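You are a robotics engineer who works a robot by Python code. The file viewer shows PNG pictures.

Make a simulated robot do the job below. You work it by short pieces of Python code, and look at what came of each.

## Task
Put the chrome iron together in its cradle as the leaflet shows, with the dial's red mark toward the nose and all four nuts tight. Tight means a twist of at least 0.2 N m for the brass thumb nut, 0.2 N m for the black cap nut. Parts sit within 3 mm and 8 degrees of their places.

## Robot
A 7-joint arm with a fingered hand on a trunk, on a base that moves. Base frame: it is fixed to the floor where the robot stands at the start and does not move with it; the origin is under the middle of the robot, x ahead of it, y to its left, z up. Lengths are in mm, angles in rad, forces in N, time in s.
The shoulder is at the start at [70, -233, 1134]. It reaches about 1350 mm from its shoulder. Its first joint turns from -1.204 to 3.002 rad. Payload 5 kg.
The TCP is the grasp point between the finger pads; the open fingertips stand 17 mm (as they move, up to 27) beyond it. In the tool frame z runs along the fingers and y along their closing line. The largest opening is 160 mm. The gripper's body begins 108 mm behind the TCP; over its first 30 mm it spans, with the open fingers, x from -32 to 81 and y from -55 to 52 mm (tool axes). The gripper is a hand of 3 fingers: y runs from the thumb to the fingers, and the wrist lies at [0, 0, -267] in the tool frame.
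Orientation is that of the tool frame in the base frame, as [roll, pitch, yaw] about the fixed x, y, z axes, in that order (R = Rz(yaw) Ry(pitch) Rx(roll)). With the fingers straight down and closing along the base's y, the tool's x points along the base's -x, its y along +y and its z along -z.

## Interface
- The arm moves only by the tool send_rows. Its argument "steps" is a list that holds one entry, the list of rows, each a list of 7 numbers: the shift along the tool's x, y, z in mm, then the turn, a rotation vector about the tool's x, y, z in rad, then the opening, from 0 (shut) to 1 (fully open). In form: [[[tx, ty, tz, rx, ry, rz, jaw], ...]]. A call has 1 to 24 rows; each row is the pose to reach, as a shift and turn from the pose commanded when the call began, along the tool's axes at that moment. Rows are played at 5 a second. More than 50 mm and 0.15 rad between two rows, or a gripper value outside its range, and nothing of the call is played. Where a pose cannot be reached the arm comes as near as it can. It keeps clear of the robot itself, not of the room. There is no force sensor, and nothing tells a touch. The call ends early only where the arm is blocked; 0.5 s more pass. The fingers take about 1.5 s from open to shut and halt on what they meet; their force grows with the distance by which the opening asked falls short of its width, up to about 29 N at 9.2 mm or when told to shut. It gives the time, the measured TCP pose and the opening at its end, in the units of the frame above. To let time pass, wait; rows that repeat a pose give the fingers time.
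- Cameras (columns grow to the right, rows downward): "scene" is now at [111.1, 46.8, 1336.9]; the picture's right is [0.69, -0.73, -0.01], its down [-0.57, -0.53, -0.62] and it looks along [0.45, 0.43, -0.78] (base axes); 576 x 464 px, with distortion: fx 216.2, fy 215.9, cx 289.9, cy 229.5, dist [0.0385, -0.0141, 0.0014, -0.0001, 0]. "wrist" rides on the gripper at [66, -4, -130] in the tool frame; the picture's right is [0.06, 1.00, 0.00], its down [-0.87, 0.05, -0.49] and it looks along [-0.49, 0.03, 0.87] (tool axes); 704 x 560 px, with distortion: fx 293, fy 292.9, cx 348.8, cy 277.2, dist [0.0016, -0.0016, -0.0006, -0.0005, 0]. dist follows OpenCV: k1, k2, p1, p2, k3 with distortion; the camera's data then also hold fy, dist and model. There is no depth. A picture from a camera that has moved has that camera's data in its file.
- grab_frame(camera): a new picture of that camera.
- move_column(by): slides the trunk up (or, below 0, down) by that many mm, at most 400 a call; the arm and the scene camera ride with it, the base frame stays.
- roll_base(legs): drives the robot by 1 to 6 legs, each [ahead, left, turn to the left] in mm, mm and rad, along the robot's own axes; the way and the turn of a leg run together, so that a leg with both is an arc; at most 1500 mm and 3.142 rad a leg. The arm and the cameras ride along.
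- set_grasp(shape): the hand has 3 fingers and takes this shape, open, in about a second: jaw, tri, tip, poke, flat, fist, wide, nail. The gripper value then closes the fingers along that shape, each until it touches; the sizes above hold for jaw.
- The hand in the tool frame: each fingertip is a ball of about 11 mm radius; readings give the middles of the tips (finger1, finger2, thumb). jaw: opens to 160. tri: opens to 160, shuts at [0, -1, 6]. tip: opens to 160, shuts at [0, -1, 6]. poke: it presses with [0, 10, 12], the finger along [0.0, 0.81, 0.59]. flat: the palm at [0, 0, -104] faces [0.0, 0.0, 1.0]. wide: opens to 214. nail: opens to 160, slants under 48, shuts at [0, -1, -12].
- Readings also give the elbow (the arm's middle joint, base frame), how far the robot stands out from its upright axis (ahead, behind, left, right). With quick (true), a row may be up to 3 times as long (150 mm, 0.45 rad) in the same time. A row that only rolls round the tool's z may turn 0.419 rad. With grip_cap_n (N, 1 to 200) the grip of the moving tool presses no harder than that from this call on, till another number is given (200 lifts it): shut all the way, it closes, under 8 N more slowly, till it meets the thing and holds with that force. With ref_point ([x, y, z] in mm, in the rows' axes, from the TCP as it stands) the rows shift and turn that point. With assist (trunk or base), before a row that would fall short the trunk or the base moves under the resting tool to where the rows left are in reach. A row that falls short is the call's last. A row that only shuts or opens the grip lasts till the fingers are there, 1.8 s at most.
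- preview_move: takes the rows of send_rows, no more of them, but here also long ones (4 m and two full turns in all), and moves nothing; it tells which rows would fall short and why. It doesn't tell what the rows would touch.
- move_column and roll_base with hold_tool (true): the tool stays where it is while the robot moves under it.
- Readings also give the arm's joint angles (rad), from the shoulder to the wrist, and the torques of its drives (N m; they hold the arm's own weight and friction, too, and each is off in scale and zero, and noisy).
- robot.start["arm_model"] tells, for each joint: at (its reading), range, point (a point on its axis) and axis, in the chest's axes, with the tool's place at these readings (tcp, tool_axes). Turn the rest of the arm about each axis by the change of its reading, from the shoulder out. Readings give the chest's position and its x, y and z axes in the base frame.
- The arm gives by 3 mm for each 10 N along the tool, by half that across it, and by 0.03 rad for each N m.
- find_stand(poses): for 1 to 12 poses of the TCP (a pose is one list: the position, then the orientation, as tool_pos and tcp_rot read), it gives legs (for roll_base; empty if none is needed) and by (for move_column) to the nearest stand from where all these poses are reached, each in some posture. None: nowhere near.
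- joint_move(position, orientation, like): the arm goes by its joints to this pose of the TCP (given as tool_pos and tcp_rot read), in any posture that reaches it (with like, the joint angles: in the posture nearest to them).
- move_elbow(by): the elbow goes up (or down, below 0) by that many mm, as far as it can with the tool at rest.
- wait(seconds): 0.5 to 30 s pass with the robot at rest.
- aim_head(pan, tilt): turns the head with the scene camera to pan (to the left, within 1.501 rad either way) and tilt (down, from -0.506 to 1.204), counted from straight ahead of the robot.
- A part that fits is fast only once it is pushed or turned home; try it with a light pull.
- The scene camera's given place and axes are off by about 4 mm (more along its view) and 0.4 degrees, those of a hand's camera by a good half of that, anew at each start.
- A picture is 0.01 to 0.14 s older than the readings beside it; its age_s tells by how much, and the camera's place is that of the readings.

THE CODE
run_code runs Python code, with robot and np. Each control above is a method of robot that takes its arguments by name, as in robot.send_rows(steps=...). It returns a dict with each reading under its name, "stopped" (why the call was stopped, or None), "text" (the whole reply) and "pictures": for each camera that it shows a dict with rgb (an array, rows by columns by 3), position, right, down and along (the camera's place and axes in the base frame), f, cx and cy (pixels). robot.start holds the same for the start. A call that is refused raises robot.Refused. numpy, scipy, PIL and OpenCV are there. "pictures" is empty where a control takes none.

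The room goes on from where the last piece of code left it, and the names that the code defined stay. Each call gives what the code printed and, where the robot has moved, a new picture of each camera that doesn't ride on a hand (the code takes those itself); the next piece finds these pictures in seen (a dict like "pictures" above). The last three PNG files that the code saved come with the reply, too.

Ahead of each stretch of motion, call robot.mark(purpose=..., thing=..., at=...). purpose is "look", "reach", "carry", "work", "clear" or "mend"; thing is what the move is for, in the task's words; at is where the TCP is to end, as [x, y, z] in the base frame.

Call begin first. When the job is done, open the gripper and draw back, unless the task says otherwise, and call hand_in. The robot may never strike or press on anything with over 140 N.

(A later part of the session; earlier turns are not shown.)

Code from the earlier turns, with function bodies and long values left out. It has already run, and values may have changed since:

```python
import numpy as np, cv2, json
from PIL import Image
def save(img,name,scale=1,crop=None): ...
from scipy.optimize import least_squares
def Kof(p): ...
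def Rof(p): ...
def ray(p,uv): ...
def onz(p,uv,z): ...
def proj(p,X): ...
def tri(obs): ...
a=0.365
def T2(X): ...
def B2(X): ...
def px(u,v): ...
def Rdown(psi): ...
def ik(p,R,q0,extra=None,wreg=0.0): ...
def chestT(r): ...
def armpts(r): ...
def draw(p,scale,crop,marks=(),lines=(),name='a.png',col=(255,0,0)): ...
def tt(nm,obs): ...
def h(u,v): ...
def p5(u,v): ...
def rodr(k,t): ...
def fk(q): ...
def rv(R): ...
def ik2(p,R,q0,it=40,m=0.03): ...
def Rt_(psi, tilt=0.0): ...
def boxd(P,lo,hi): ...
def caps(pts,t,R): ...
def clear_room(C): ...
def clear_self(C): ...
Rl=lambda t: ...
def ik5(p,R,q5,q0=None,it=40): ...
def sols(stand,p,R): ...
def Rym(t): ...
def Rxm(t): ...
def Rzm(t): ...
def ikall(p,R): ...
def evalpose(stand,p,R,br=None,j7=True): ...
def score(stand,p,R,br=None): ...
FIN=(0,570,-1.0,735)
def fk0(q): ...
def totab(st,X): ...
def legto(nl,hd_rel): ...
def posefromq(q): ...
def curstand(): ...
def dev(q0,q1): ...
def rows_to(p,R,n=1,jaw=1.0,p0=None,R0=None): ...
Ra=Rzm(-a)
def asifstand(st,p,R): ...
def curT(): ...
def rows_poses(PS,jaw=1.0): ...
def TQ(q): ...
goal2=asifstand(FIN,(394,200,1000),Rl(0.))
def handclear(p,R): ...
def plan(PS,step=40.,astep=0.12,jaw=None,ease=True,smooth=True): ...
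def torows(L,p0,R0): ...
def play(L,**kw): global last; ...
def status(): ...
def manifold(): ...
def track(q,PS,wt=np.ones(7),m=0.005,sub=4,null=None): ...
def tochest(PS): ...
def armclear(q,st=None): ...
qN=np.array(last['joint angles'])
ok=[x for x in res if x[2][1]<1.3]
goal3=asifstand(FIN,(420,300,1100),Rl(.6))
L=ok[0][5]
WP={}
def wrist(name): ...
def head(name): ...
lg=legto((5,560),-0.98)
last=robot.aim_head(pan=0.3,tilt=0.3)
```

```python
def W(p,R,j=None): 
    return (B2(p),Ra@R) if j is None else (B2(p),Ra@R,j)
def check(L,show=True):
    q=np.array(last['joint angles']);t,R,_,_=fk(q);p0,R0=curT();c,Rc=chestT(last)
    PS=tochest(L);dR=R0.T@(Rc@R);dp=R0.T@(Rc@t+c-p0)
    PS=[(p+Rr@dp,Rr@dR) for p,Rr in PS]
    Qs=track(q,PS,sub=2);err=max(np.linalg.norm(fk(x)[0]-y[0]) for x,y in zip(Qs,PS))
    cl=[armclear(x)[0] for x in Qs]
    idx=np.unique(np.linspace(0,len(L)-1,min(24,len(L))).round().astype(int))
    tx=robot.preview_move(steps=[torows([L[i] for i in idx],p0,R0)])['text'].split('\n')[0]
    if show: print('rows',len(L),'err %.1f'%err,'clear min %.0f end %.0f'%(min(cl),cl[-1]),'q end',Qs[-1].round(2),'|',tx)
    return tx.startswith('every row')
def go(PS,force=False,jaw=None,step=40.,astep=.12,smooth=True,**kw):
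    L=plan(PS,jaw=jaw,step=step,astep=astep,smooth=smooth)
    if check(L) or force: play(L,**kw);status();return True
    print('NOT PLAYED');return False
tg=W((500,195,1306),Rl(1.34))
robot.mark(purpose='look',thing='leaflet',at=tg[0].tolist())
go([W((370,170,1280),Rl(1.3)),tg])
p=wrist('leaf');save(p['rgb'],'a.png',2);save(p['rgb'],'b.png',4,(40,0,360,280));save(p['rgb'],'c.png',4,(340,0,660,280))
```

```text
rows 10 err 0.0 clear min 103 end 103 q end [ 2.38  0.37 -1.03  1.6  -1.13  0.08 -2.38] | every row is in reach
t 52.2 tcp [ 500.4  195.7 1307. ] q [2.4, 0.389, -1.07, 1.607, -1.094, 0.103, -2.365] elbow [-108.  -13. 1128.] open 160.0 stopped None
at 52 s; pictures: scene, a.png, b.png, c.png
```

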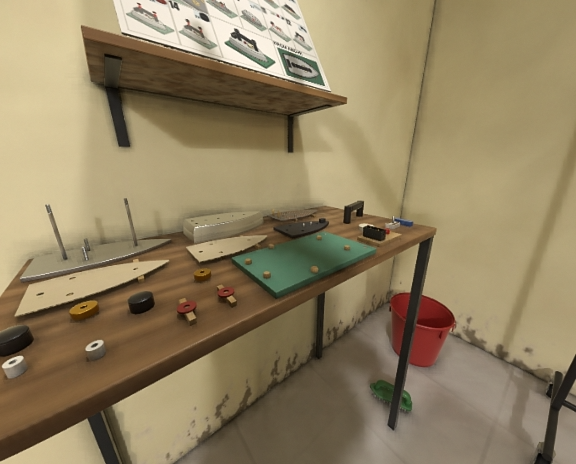

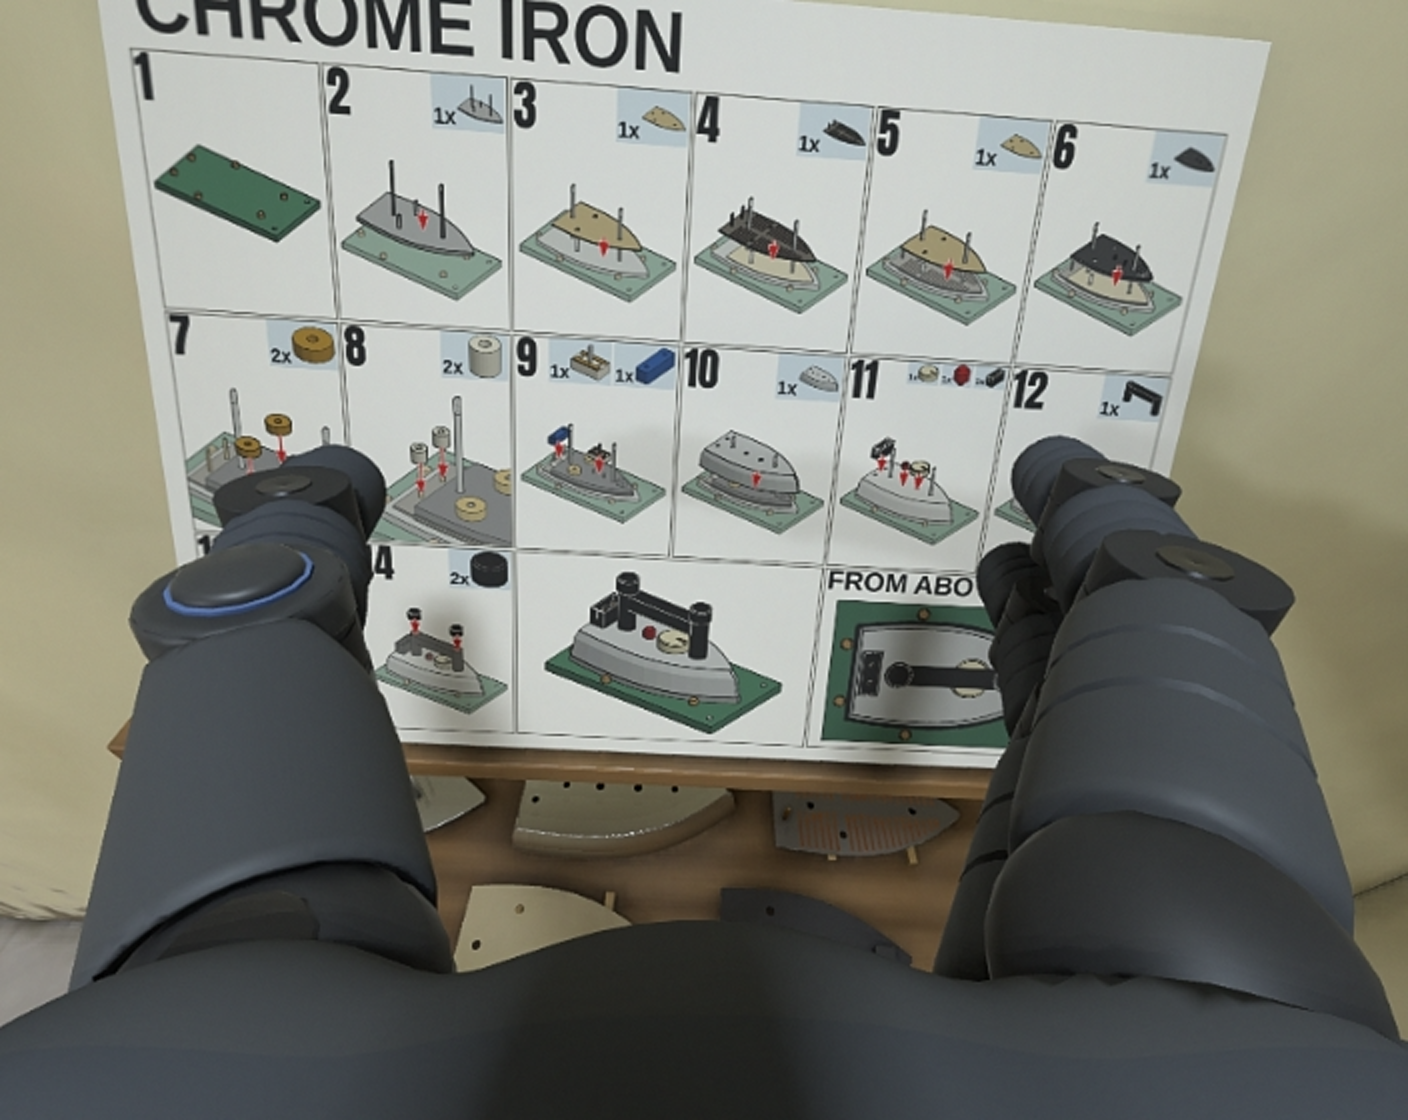

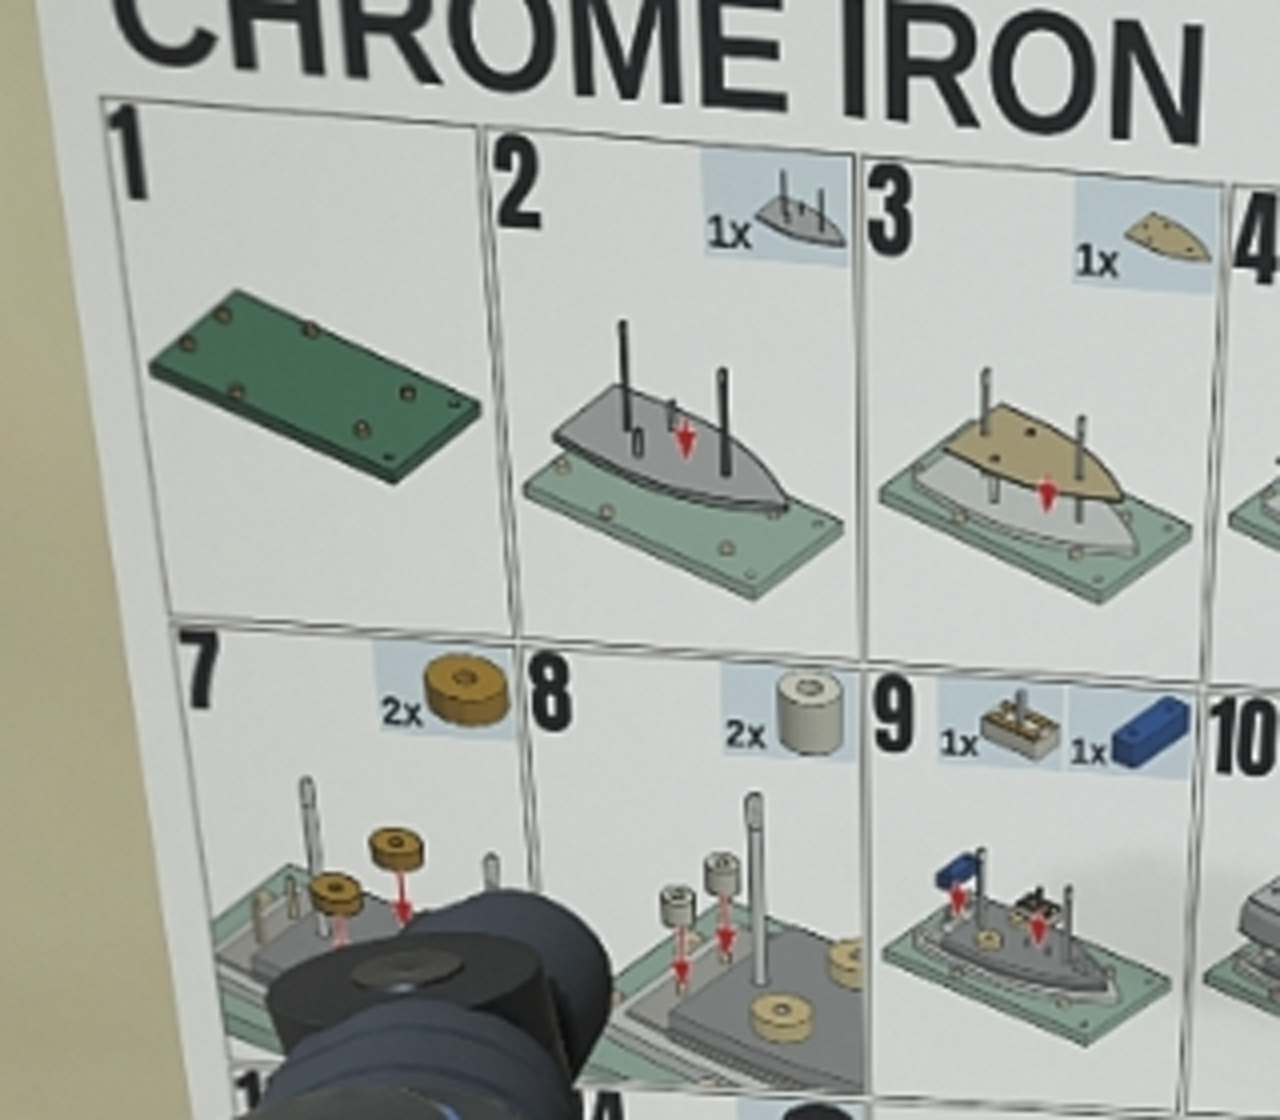

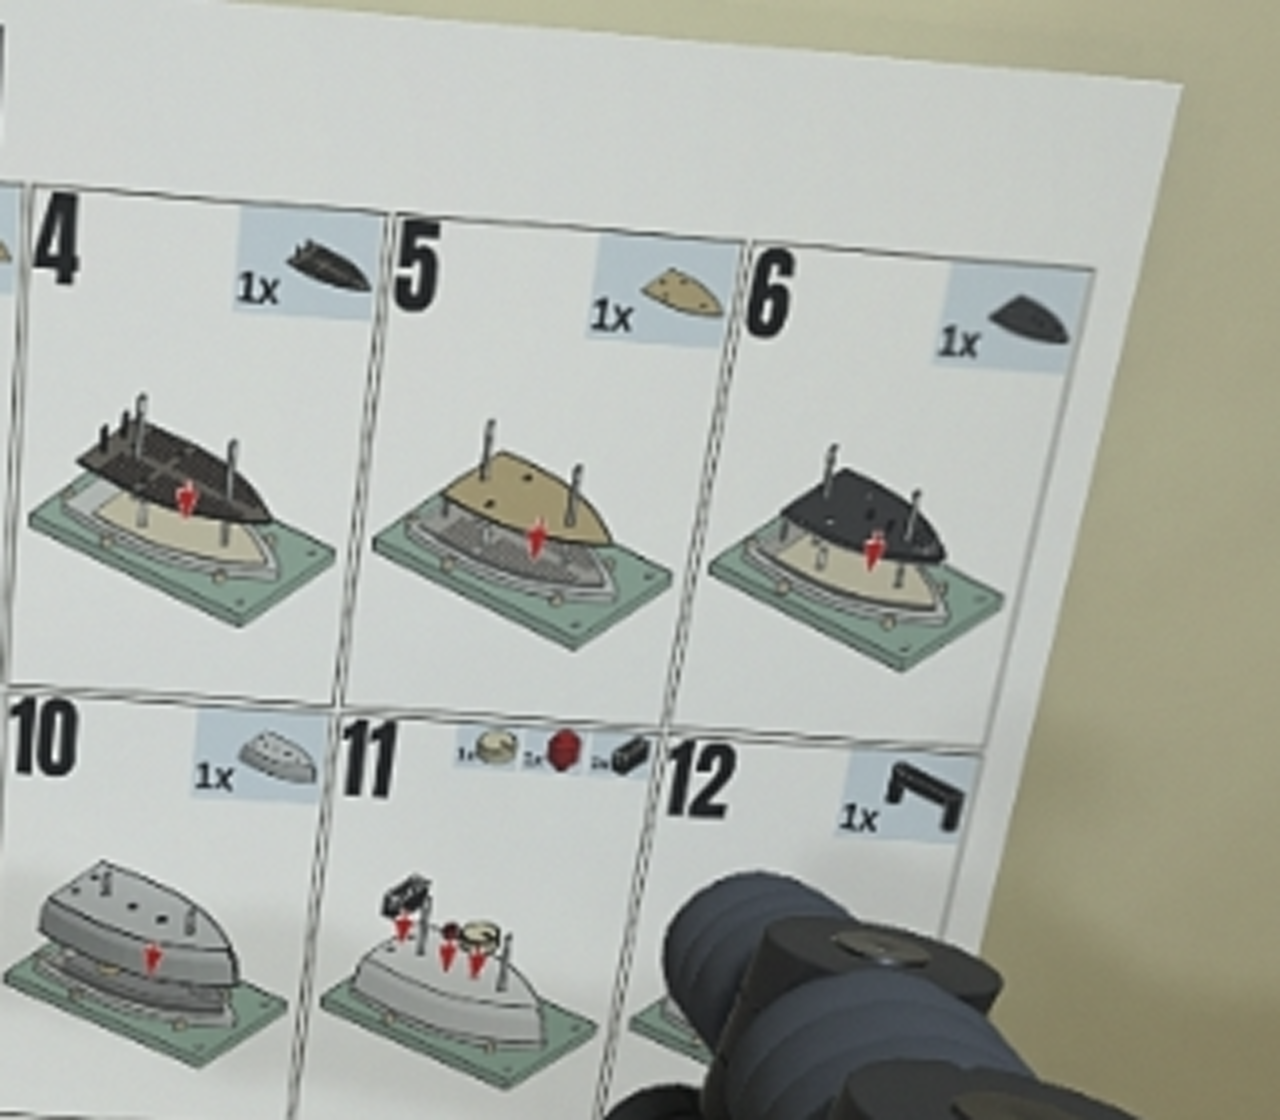

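```python
def avg(camera,n=6):
    ims=[robot.grab_frame(camera=camera)['pictures'][camera]['rgb'].astype(np.float32) for i in range(n)]
    return np.mean(ims,0).round().astype(np.uint8),np.std(ims,0).mean()
im,sd=avg('wrist');print(sd)
save(im,'a.png',8,(255,165,420,280));save(im,'b.png',7,(255,275,500,378));save(im,'c.png',10,(415,175,505,280))
```

```text
8.0118065
at 52 s; pictures: a.png, b.png, c.png
```

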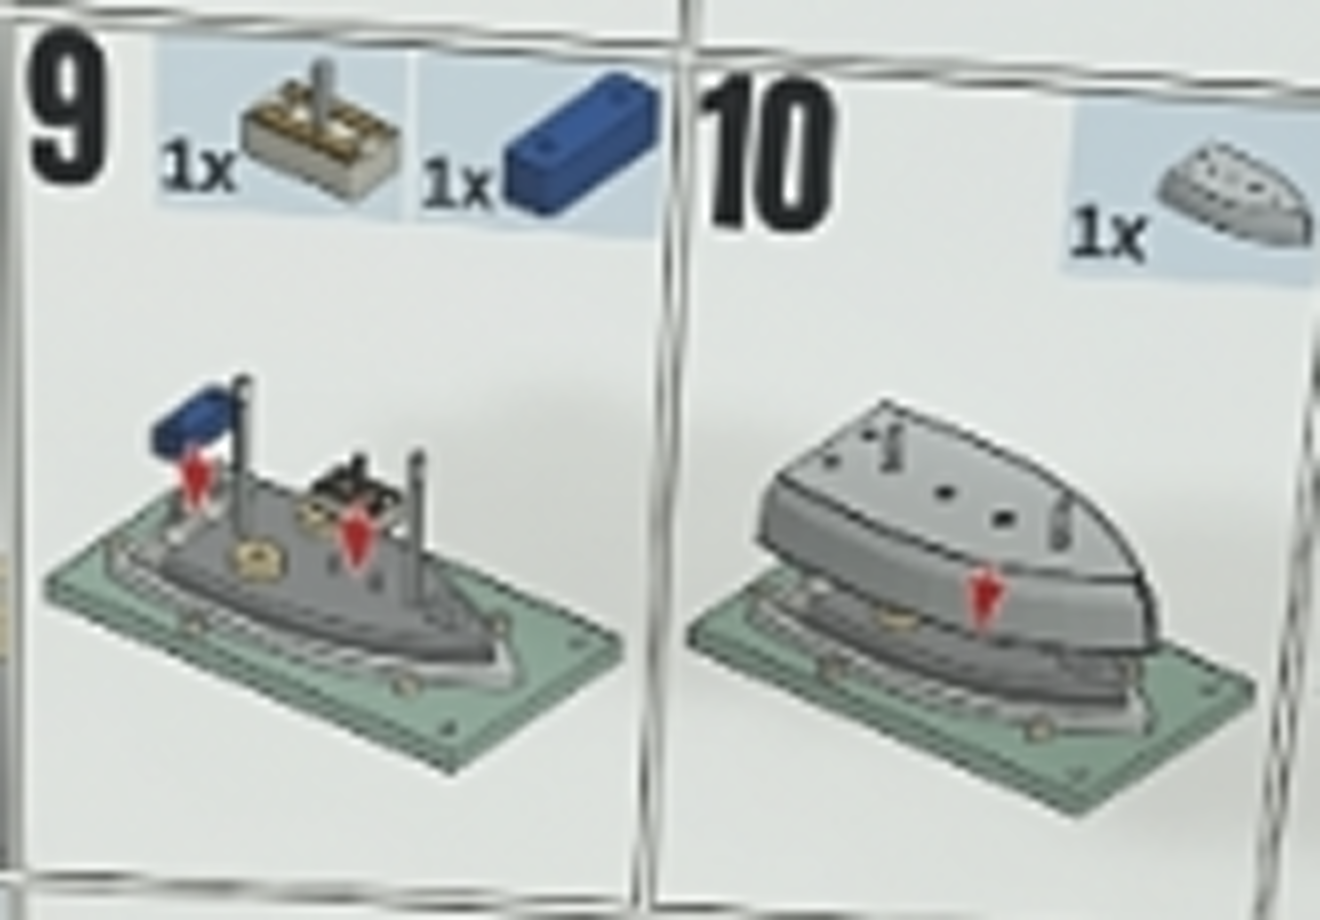

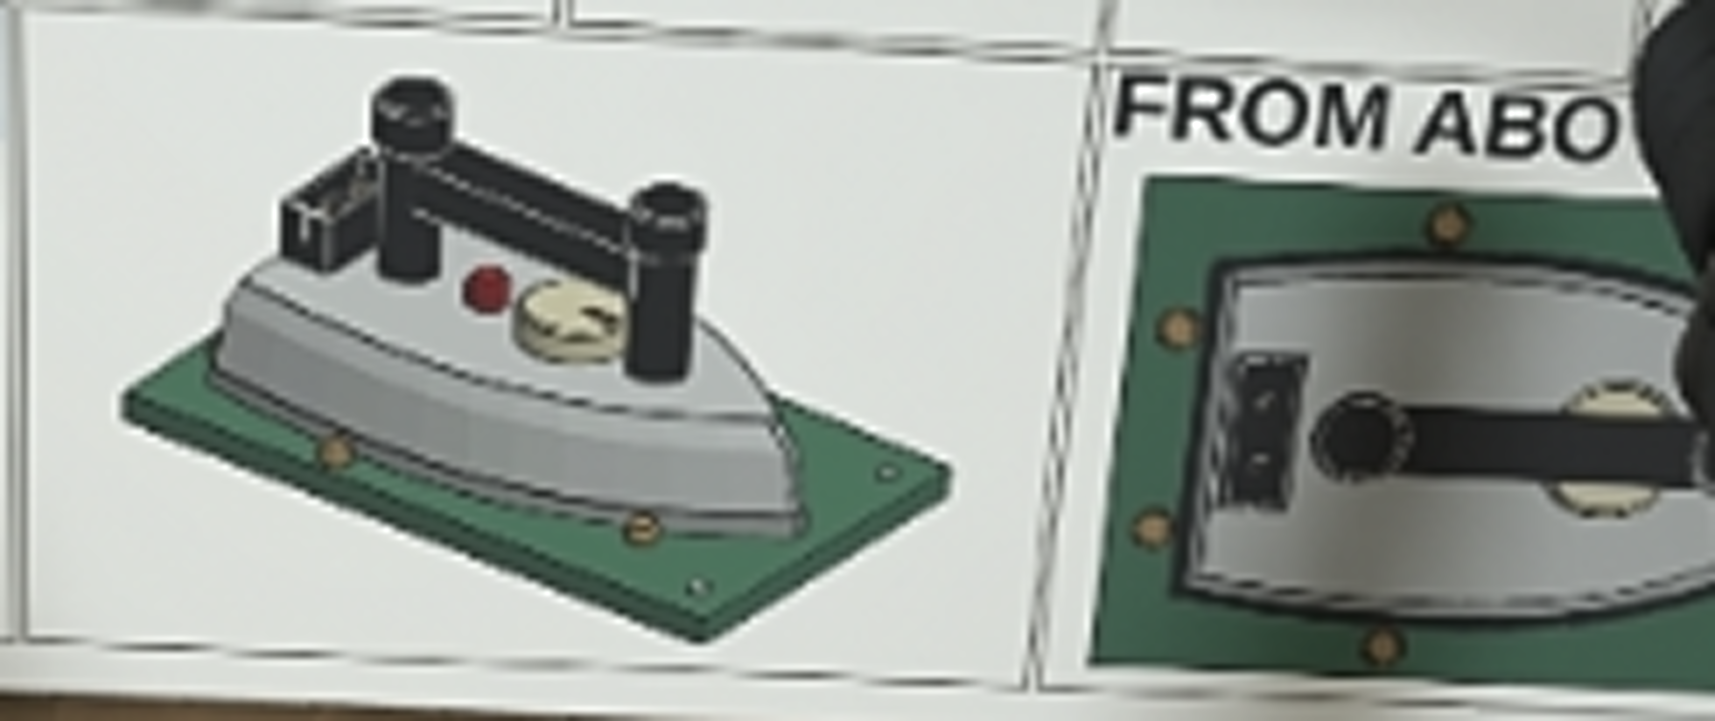

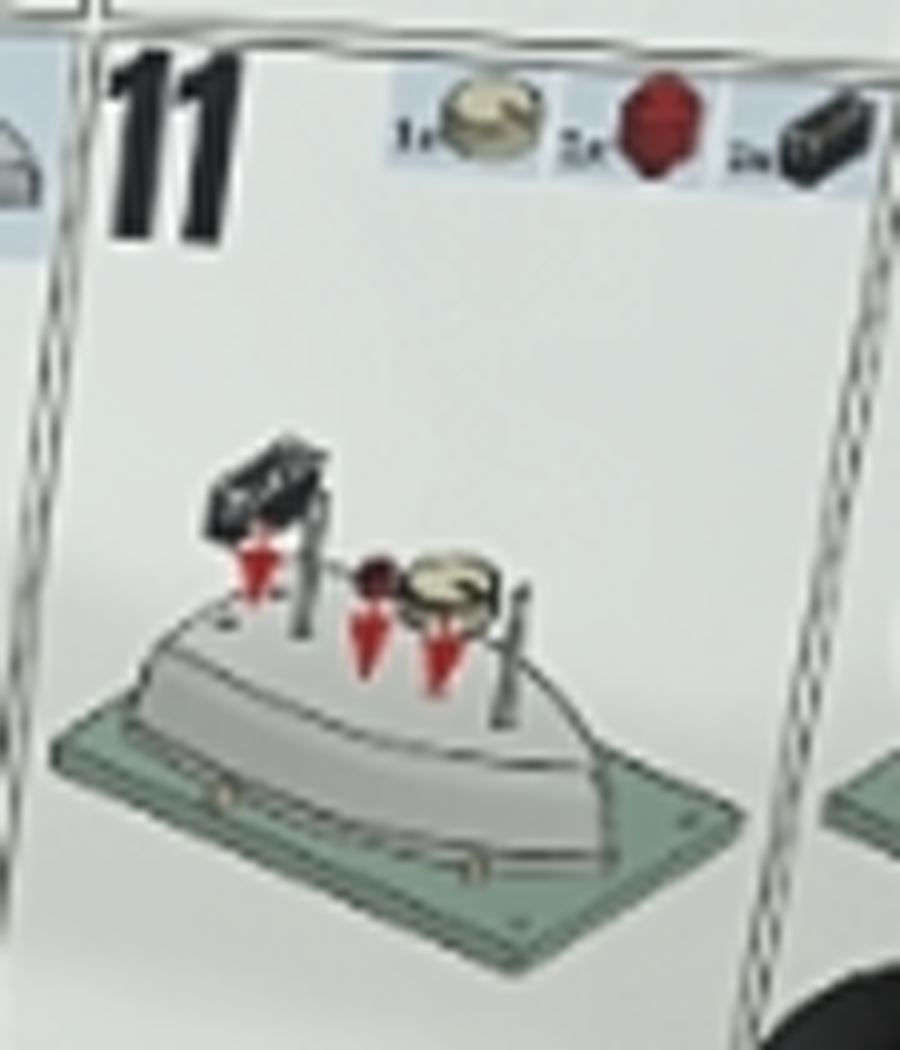

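```python
tg=W((440,190,950),Rl(0.6))
robot.mark(purpose='reach',thing='soleplate',at=tg[0].tolist())
go([W((400,195,1240),Rl(1.2)),W((380,192,1080),Rl(.85)),tg])
p=wrist('s1');save(p['rgb'],'a.png',2)
print(last['tool_pos'],last['tcp_rot'],p['position'],p['tp']+p['tR']@[66,-4,-130],p['tR'].T@Rof(p))
```

```text
rows 12 err 0.0 clear min 86 end 86 q end [ 2.29  0.38 -1.21  1.91 -1.39  0.44 -2.28] | every row is in reach
t 55.7 tcp [440.7 188.  946.7] q [2.423, 0.426, -1.393, 1.932, -1.215, 0.51, -2.251] elbow [-122.  -22. 1120.] open 160.0 stopped None
[344.6, 332.9, 946.7] [3.135, -0.603, 0.369] [ 326.   330.3 1091.5] [ 324.802  330.451 1091.179] [[ 0.061 -0.869 -0.491]
 [ 0.998  0.053  0.03 ]
 [ 0.    -0.492  0.87 ]]
at 56 s; pictures: scene, a.png
```

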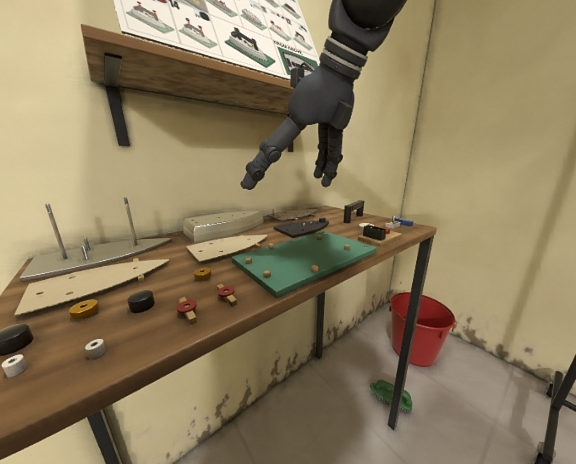

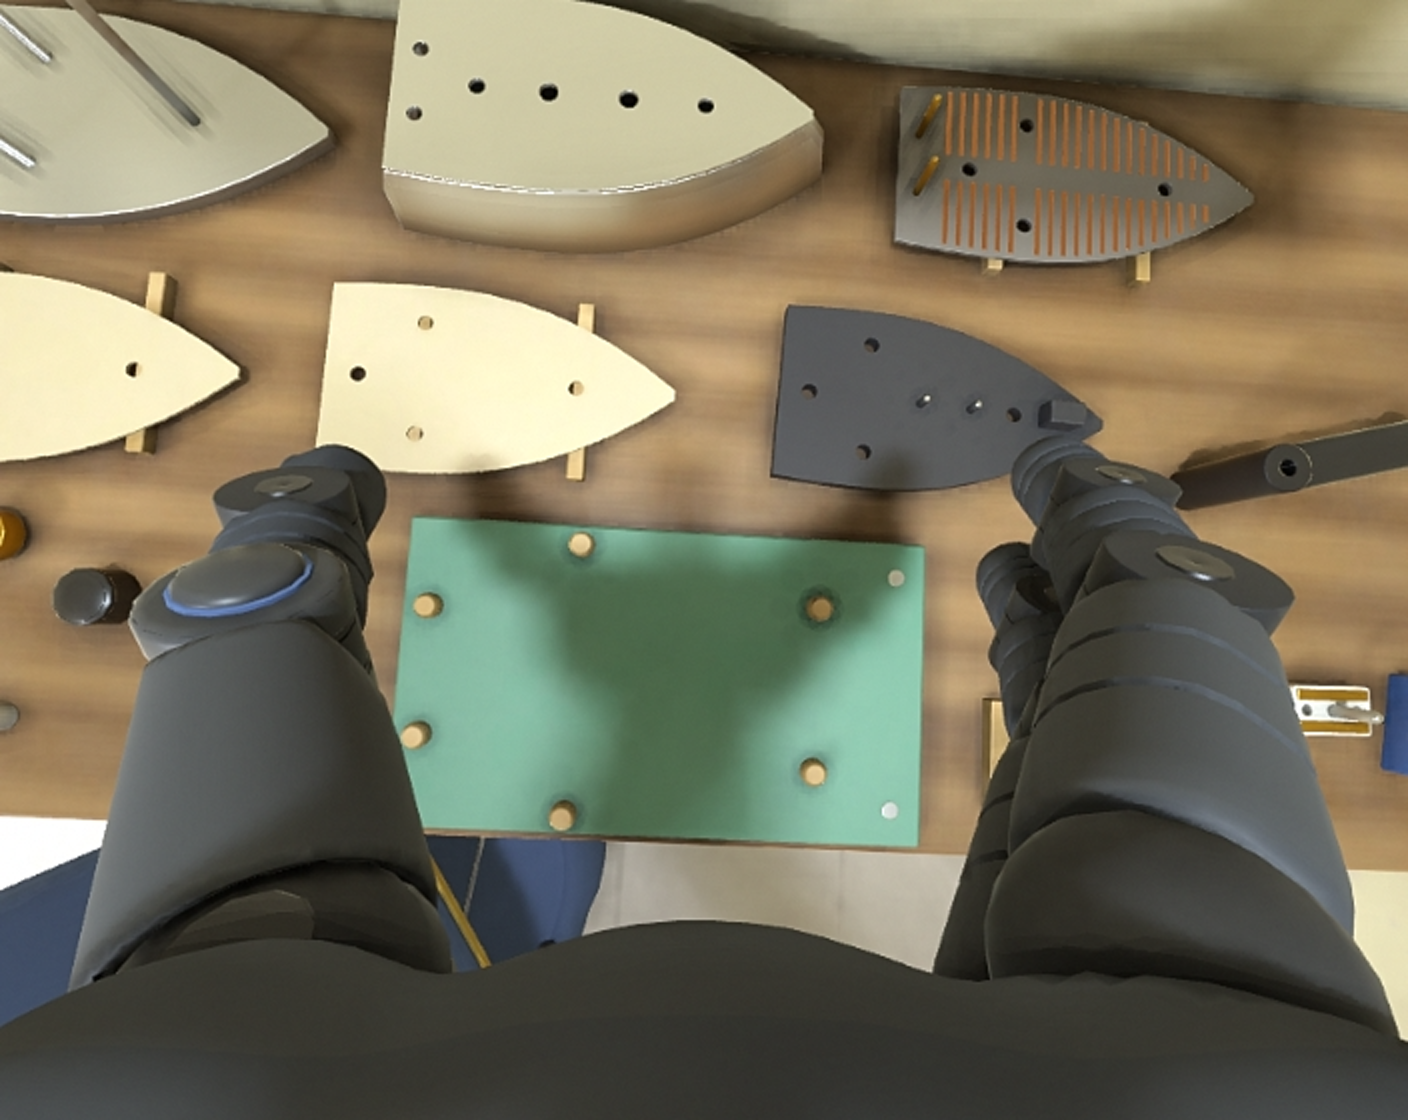

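```python
tg=W((470,485,950),Rl(0.7))
robot.mark(purpose='reach',thing='soleplate',at=tg[0].tolist())
go([tg])
p=wrist('s2');save(p['rgb'],'a.png',2)
```

```text
rows 9 err 0.0 clear min 75 end 81 q end [ 2.59  0.09 -1.19  1.98 -1.15  0.4  -1.73] | every row is in reach
t 58.0 tcp [469.7 485.2 953.4] q [2.583, 0.086, -1.182, 1.979, -1.166, 0.398, -1.735] elbow [   0.  128. 1208.] open 160.0 stopped None
at 58 s; pictures: scene, a.png
```

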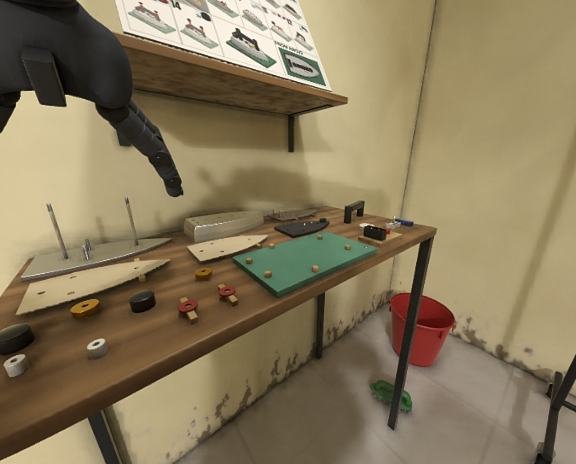

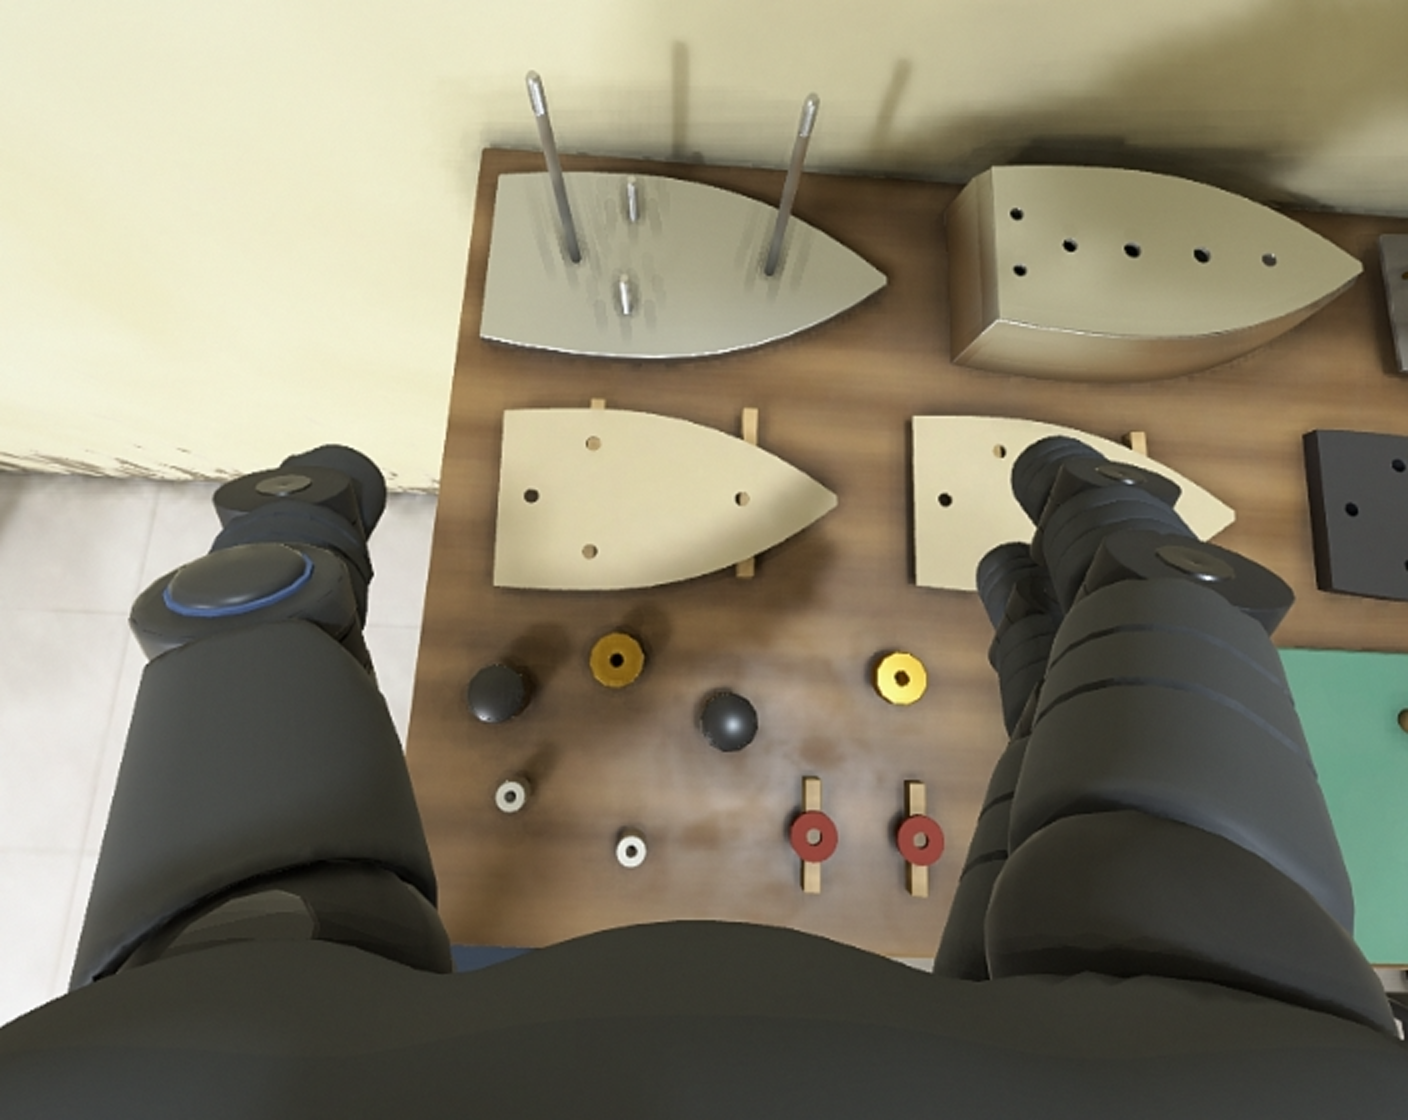

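```python
from scipy.ndimage import map_coordinates
def edgefit(p,uv,r0,span=0.6,n=48,ret=False):
    """fit an ellipse to the strongest colour edge round uv"""
    im=p['rgb'].astype(np.float32);c=np.array(uv,float);th=np.linspace(0,2*np.pi,n,endpoint=False);rr=np.arange(r0*(1-span),r0*(1+span),0.1)
    for it in range(3):
        X=c[0]+np.outer(np.cos(th),rr);Y=c[1]+np.outer(np.sin(th),rr)
        V=np.stack([map_coordinates(im[...,k],[Y,X],order=3,mode='nearest') for k in range(3)],-1) if False else cv2.remap(im,X.astype(np.float32),Y.astype(np.float32),cv2.INTER_CUBIC)
        G=np.linalg.norm(V[:,6:]-V[:,:-6],axis=-1);k=G.argmax(1);re=rr[k+3];wgt=G.max(1)
        P=c+np.c_[np.cos(th),np.sin(th)]*re[:,None]
        def f(x):
            d=P-x[:2];an=np.arctan2(d[:,1],d[:,0]);return (np.linalg.norm(d,axis=1)-x[2]-x[3]*np.cos(2*an)-x[4]*np.sin(2*an))*np.sqrt(wgt/wgt.max())
        o=least_squares(f,np.r_[c,r0,0,0],loss='cauchy',f_scale=.25);c=o.x[:2]
    return (c,o.x[2],np.median(np.abs(o.fun))) if ret else c
OBS={}
def add(name,pic,uv,r0=None,sc=2):
    uv=(np.array(uv,float)+.5)/sc-.5
    if r0: uv=edgefit(WP[pic],uv,r0)
    OBS.setdefault(name,{})[pic]=uv
for nm,u1,u2 in [('cv_p1',(420,48),(1017,213)),('cv_p2',(414,113),(1020,270)),('cv_r',(476,86),(1070,245)),('cv_lamp',(548,92),(1132,250)),('cv_dial',(629,99),(1202,255)),('cv_f',(706,105),(1269,259)),
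 ('m2_r',(358,373),(945,499)),('m2_a',(425,323),(999,451)),('m1_f',(133,369),(741,498)),('pp_r',(809,391),(1351,509)),('pp_a',(871,345),(1398,465))]:
    add(nm,'s1',u1,3.7);add(nm,'s2',u2,3.5)
for nm,u in [('m2_b',(414,433)),('m2_f',(575,388)),('pp_b',(864,452)),('pp_f',(1014,415)),('el_r',(969,169)),('el_a',(1026,125)),('el_b',(1024,226)),('el_f',(1164,189)),('scr1',(896,578)),('scr2',(889,810))]: add(nm,'s1',u,3.7)
for nm,u in [('pg_h1',(426,605)),('pg_h2',(413,735)),('pg_s1',(580,544)),('pg_s2',(561,816)),('pg_n1',(820,608)),('pg_n2',(814,773))]: add(nm,'s1',u,5.6)
for nm,u in [('m1_r',(531,495)),('m1_a',(593,443)),('m1_b',(590,551)),('nut1',(616,660)),('nut2',(902,679)),('bead1',(510,797)),('bead2',(631,851)),('wa1',(814,836)),('wa2',(921,840))]: add(nm,'s2',u,3.4)
for nm,u in [('cv_p2',(535,799)),('cv_lamp',(600,786)),('cv_dial',(638,788)),('cv_f',(675,789)),('el_r',(810,805)),('el_b',(843,834)),('el_f',(913,812)),('m2_a',(519,909)),('m2_r',(476,945)),('pp_a',(770,911))]: add(nm,'leaf',u,2.1)
for nm,u in [('cv_p1',(396,307)),('cv_p2',(390,322)),('cv_r',(411,316)),('cv_lamp',(432,318)),('cv_dial',(457,320)),('cv_f',(480,322)),('m2_r',(355,387)),('m2_a',(381,374)),('m2_b',(372,404)),('m2_f',(428,394)),('pp_r',(516,399)),('pp_a',(535,386)),('pp_b',(535,411)),('el_a',(587,331)),('el_b',(586,357)),('el_f',(633,347)),('scr1',(542,451)),('scr2',(541,530))]: add(nm,'w2',u,1.9,sc=1.5)
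def campose(p,x,dp=None):
    R=Rof(p);c=np.array(p['position'],float)+R@x[:3];R=R@cv2.Rodrigues(x[3:6])[0]
    if dp is not None: c=c+dp[:3];R=cv2.Rodrigues(dp[3:])[0]@R
    return c,R
HE=np.zeros(6);DP={}
def cam(name):
    p=dict(WP[name]);c,R=campose(p,HE,DP.get(name));p['position']=c;p['right'],p['down'],p['along']=R.T;return p
def bundle(pics=None,sp=0.3,sr=0.0015,verbose=True):
    global HE,DP
    names=[k for k in OBS if len([q for q in OBS[k] if pics is None or q in pics])>=2]
    ps=sorted({q for k in names for q in OBS[k] if pics is None or q in pics})
    X0=np.array([tri([(WP[q],OBS[k][q]) for q in OBS[k] if q in ps])[0] for k in names])
    by={q:([i for i,k in enumerate(names) if q in OBS[k]],) for q in ps}
    nrm={q:cv2.undistortPoints(np.array([OBS[names[i]][q] for i in by[q][0]]).reshape(-1,1,2),Kof(WP[q]),np.array(WP[q]['dist'],float)).reshape(-1,2) for q in ps}
    def f(x,parts=False):
        X=x[6+6*len(ps):].reshape(-1,3);r=[]
        for j,q in enumerate(ps):
            c,R=campose(WP[q],x[:6],x[6+6*j:12+6*j]);Y=(X[by[q][0]]-c)@R
            r.append(((Y[:,:2]/Y[:,2:]-nrm[q])*293/0.25).ravel())
        if parts:return r
        d=x[6:6+6*len(ps)].reshape(-1,6)
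        return np.concatenate(r+[x[:3]/2.5,x[3:6]/0.004,(d[:,:3]/sp).ravel(),(d[:,3:]/sr).ravel()])
    o=least_squares(f,np.r_[HE,np.zeros(6*len(ps)),X0.ravel()],loss='soft_l1',f_scale=2.,x_scale='jac')
    HE=o.x[:6];DP.update({q:o.x[6+6*j:12+6*j] for j,q in enumerate(ps)})
    cov=np.linalg.inv(o.jac.T@o.jac)
    if verbose:
        print('HE',HE[:3].round(2),np.degrees(HE[3:]).round(3),'sd',np.sqrt(np.diag(cov))[:3].round(2),np.degrees(np.sqrt(np.diag(cov))[3:6]).round(3))
        for q,r_ in zip(ps,f(o.x,True)):
            e=np.linalg.norm(r_.reshape(-1,2),axis=1)*.25
            print(q,'rms px %.2f'%np.sqrt((e**2).mean()),'dp',DP[q][:3].round(2),(DP[q][3:]*1e3).round(1),[(names[by[q][0][i]],round(e[i],1)) for i in np.nonzero(e>0.7)[0]])
    return dict(zip(names,T2(o.x[6+6*len(ps):].reshape(-1,3))))
PT=bundle()
for k,v in PT.items(): print(k,v.round(1))
```

```text
HE [0.13 1.3  0.29] [-0.391  0.134 -0.268] sd [2.5  1.37 1.55] [0.166 0.088 0.101]
leaf rms px 0.13 dp [-0.09 -0.04  0.02] [-0.6  1.3  0.2] []
s1 rms px 0.20 dp [-0.13 -0.09  0.03] [-2.1  0.2  0.4] []
s2 rms px 0.15 dp [0.08 0.15 0.01] [ 3.6 -0.7 -0.3] []
w2 rms px 0.98 dp [ 0.14 -0.02 -0.06] [-0.8 -0.3 -0.2] [('pp_r', np.float64(2.2)), ('pp_b', np.float64(3.2)), ('el_a', np.float64(1.2))]
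cv_p1 [669.5 323.2 833.2]
cv_p2 [637.3 323.1 833.2]
cv_r [653.4 296.3 833.1]
cv_lamp [653.4 263.2 833.1]
cv_dial [653.4 226.1 832.9]
cv_f [653.6 189.8 833.3]
m2_r [523.4 351.8 805. ]
m2_a [551.6 321.9 805.1]
m1_f [517.3 457.1 806. ]
pp_r [531.4 128.1 802.7]
pp_a [557.6  97.8 804.2]
m2_b [495.3 321.6 805.9]
m2_f [523.5 245.7 805.8]
pp_b [499.3 102.8 812.8]
el_r [655.   49.8 807.3]
el_a [683.2  18.9 806.8]
el_b [626.7  20.2 807.1]
el_f [653.4 -56.1 806.8]
scr1 [438.5  83.4 808.8]
scr2 [328.1  83.4 809.4]
at 58 s; pictures: none, as the robot has not moved
```

```python
del OBS['pp_r']['w2'],OBS['pp_b']['w2'],OBS['el_a']['w2']
PT=bundle()
def ortho(p,z,n0,n1,l0,l1,res=5,grid=10,name=None,marks=(),lines=()):
    if isinstance(p,str):p=cam(p)
    nn=n1-(np.arange(int((n1-n0)*res)))/res;ll=l1-(np.arange(int((l1-l0)*res)))/res
    N,Lg=np.meshgrid(nn,ll,indexing='ij');X=B2(np.stack([N,Lg,np.full_like(N,z)],-1)).reshape(-1,3)
    c=(X-p['position'])@Rof(p);x=c[:,0]/c[:,2];y=c[:,1]/c[:,2];k1,k2,p1,p2,k3=p['dist'];r2=x*x+y*y;d=1+k1*r2+k2*r2*r2
    u=(x*d+2*p1*x*y+p2*(r2+2*x*x))*p['f']+p['cx'];v=(y*d+p1*(r2+2*y*y)+2*p2*x*y)*p['fy']+p['cy']
    im=cv2.remap(p['rgb'],u.reshape(N.shape).astype(np.float32),v.reshape(N.shape).astype(np.float32),cv2.INTER_CUBIC)
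    raw=im.copy()
    if grid:
        ov=im.copy()
        for n in range(int(np.ceil(n0/grid))*grid,int(n1)+1,grid):
            y_=int(round((n1-n)*res));cv2.line(ov,(0,y_),(im.shape[1],y_),(0,255,255),1)
        for l in range(int(np.ceil(l0/grid))*grid,int(l1)+1,grid):
            x_=int(round((l1-l)*res));cv2.line(ov,(x_,0),(x_,im.shape[0]),(0,255,255),1)
        im=cv2.addWeighted(ov,.22,im,.78,0)
        g2=grid*(2 if grid*res<45 else 1)
        for n in range(int(np.ceil(n0/g2))*g2,int(n1)+1,g2): cv2.putText(im,str(n),(2,int((n1-n)*res)+4),0,.4,(255,0,255),1,cv2.LINE_AA)
        for l in range(int(np.ceil(l0/g2))*g2,int(l1)+1,g2): cv2.putText(im,str(l),(int((l1-l)*res)-12,12),0,.4,(255,0,255),1,cv2.LINE_AA)
    f=lambda m:(int(round((l1-m[1])*res*16)),int(round((n1-m[0])*res*16)))
    for m in marks: cv2.circle(im,f(m),int(16*res*(m[2] if len(m)>2 else .4)),(255,0,0),1,cv2.LINE_AA,4)
    for Ln in lines: cv2.polylines(im,[np.array([f(m) for m in Ln],np.int32)],False,(255,0,0),1,cv2.LINE_AA,4)
    if name: Image.fromarray(im).save(name)
    return raw if name else im
def at(pic,uv,z,sc=2): return T2(onz(cam(pic),(np.array(uv,float)+.5)/sc-.5,z))
def tri2(*obs,sc=2):
    X,e=tri([(cam(q),(np.array(uv,float)+.5)/sc-.5) for q,uv in obs]);return T2(X).round(1),[x.tolist() for x in e]
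print('sole nose top',tri2(('s1',(329,133)),('s2',(886,279))))
print('front stud base',tri2(('s1',(193,120)),('s2',(771,269))))
print('m2 heel far',tri2(('s1',(334,283)),('s2',(912,416))))
print('dowel m1f far end top',tri2(('s1',(157,273)),('s2',(751,409))))
print('dowel m2f far end top',tri2(('s1',(587,305)),('s2',(1135,433))))
print('pp heel far top',tri2(('s1',(790,306)),('s2',(1317,431))),'bottom',tri2(('s1',(785,310)),('s2',(1303,434))))
print('cover heel near bottom',tri2(('s1',(404,229)),('s2',(953,363))))
print('cap2',tri2(('s1',(82,596)),('s2',(729,723))))
print('cradle corner',tri2(('s1',(413,518)),('w2',(362*4/3,427*4/3))))
ortho('s2',804,450,740,350,620,res=4.5,name='a.png');ortho('s1',805,440,740,-130,390,res=3,name='b.png');ortho('s1',815,300,480,50,340,res=4.5,name='c.png');
```

```text
HE [ 0.08  0.99 -0.94] [-0.272  0.12  -0.291] sd [2.5  1.33 1.54] [0.159 0.087 0.1  ]
leaf rms px 0.13 dp [-0.08 -0.01 -0.02] [-0.3  1.2  0.6] []
s1 rms px 0.13 dp [-0.12 -0.05 -0.01] [-1.5  0.5  0.6] []
s2 rms px 0.14 dp [0.11 0.12 0.06] [ 2.1 -0.8 -0.6] []
w2 rms px 0.23 dp [ 0.09 -0.05 -0.03] [-1.  -0.6 -0.3] []
sole nose top (array([649.4, 380.3, 804.6]), [[-0.1, -0.6], [-0.1, 0.5]])
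front stud base (array([648.2, 445.3, 807.3]), [[-0.2, -0.9], [-0.1, 0.7]])
m2 heel far (array([568.7, 368. , 806.9]), [[0.0, 0.1], [0.0, -0.1]])
dowel m1f far end top (array([567.6, 453.5, 805.6]), [[0.0, 0.1], [0.0, -0.1]])
dowel m2f far end top (array([568.4, 244.2, 804.4]), [[-0.0, 0.3], [0.1, -0.3]])
pp heel far top (array([575.8, 141. , 805.2]), [[-0.0, 0.2], [0.1, -0.2]]) bottom (array([576.4, 142.5, 799.4]), [[-0.0, 0.3], [0.1, -0.3]])
cover heel near bottom (array([604.8, 341. , 799.1]), [[-0.0, -0.3], [-0.1, 0.3]])
cap2 (array([408.5, 459.8, 813.2]), [[-0.1, 0.5], [0.0, -0.5]])
cradle corner (array([454.9, 320.9, 805.7]), [[-1.5, -0.2], [0.7, 0.2]])
at 58 s; pictures: a.png, b.png, c.png
```

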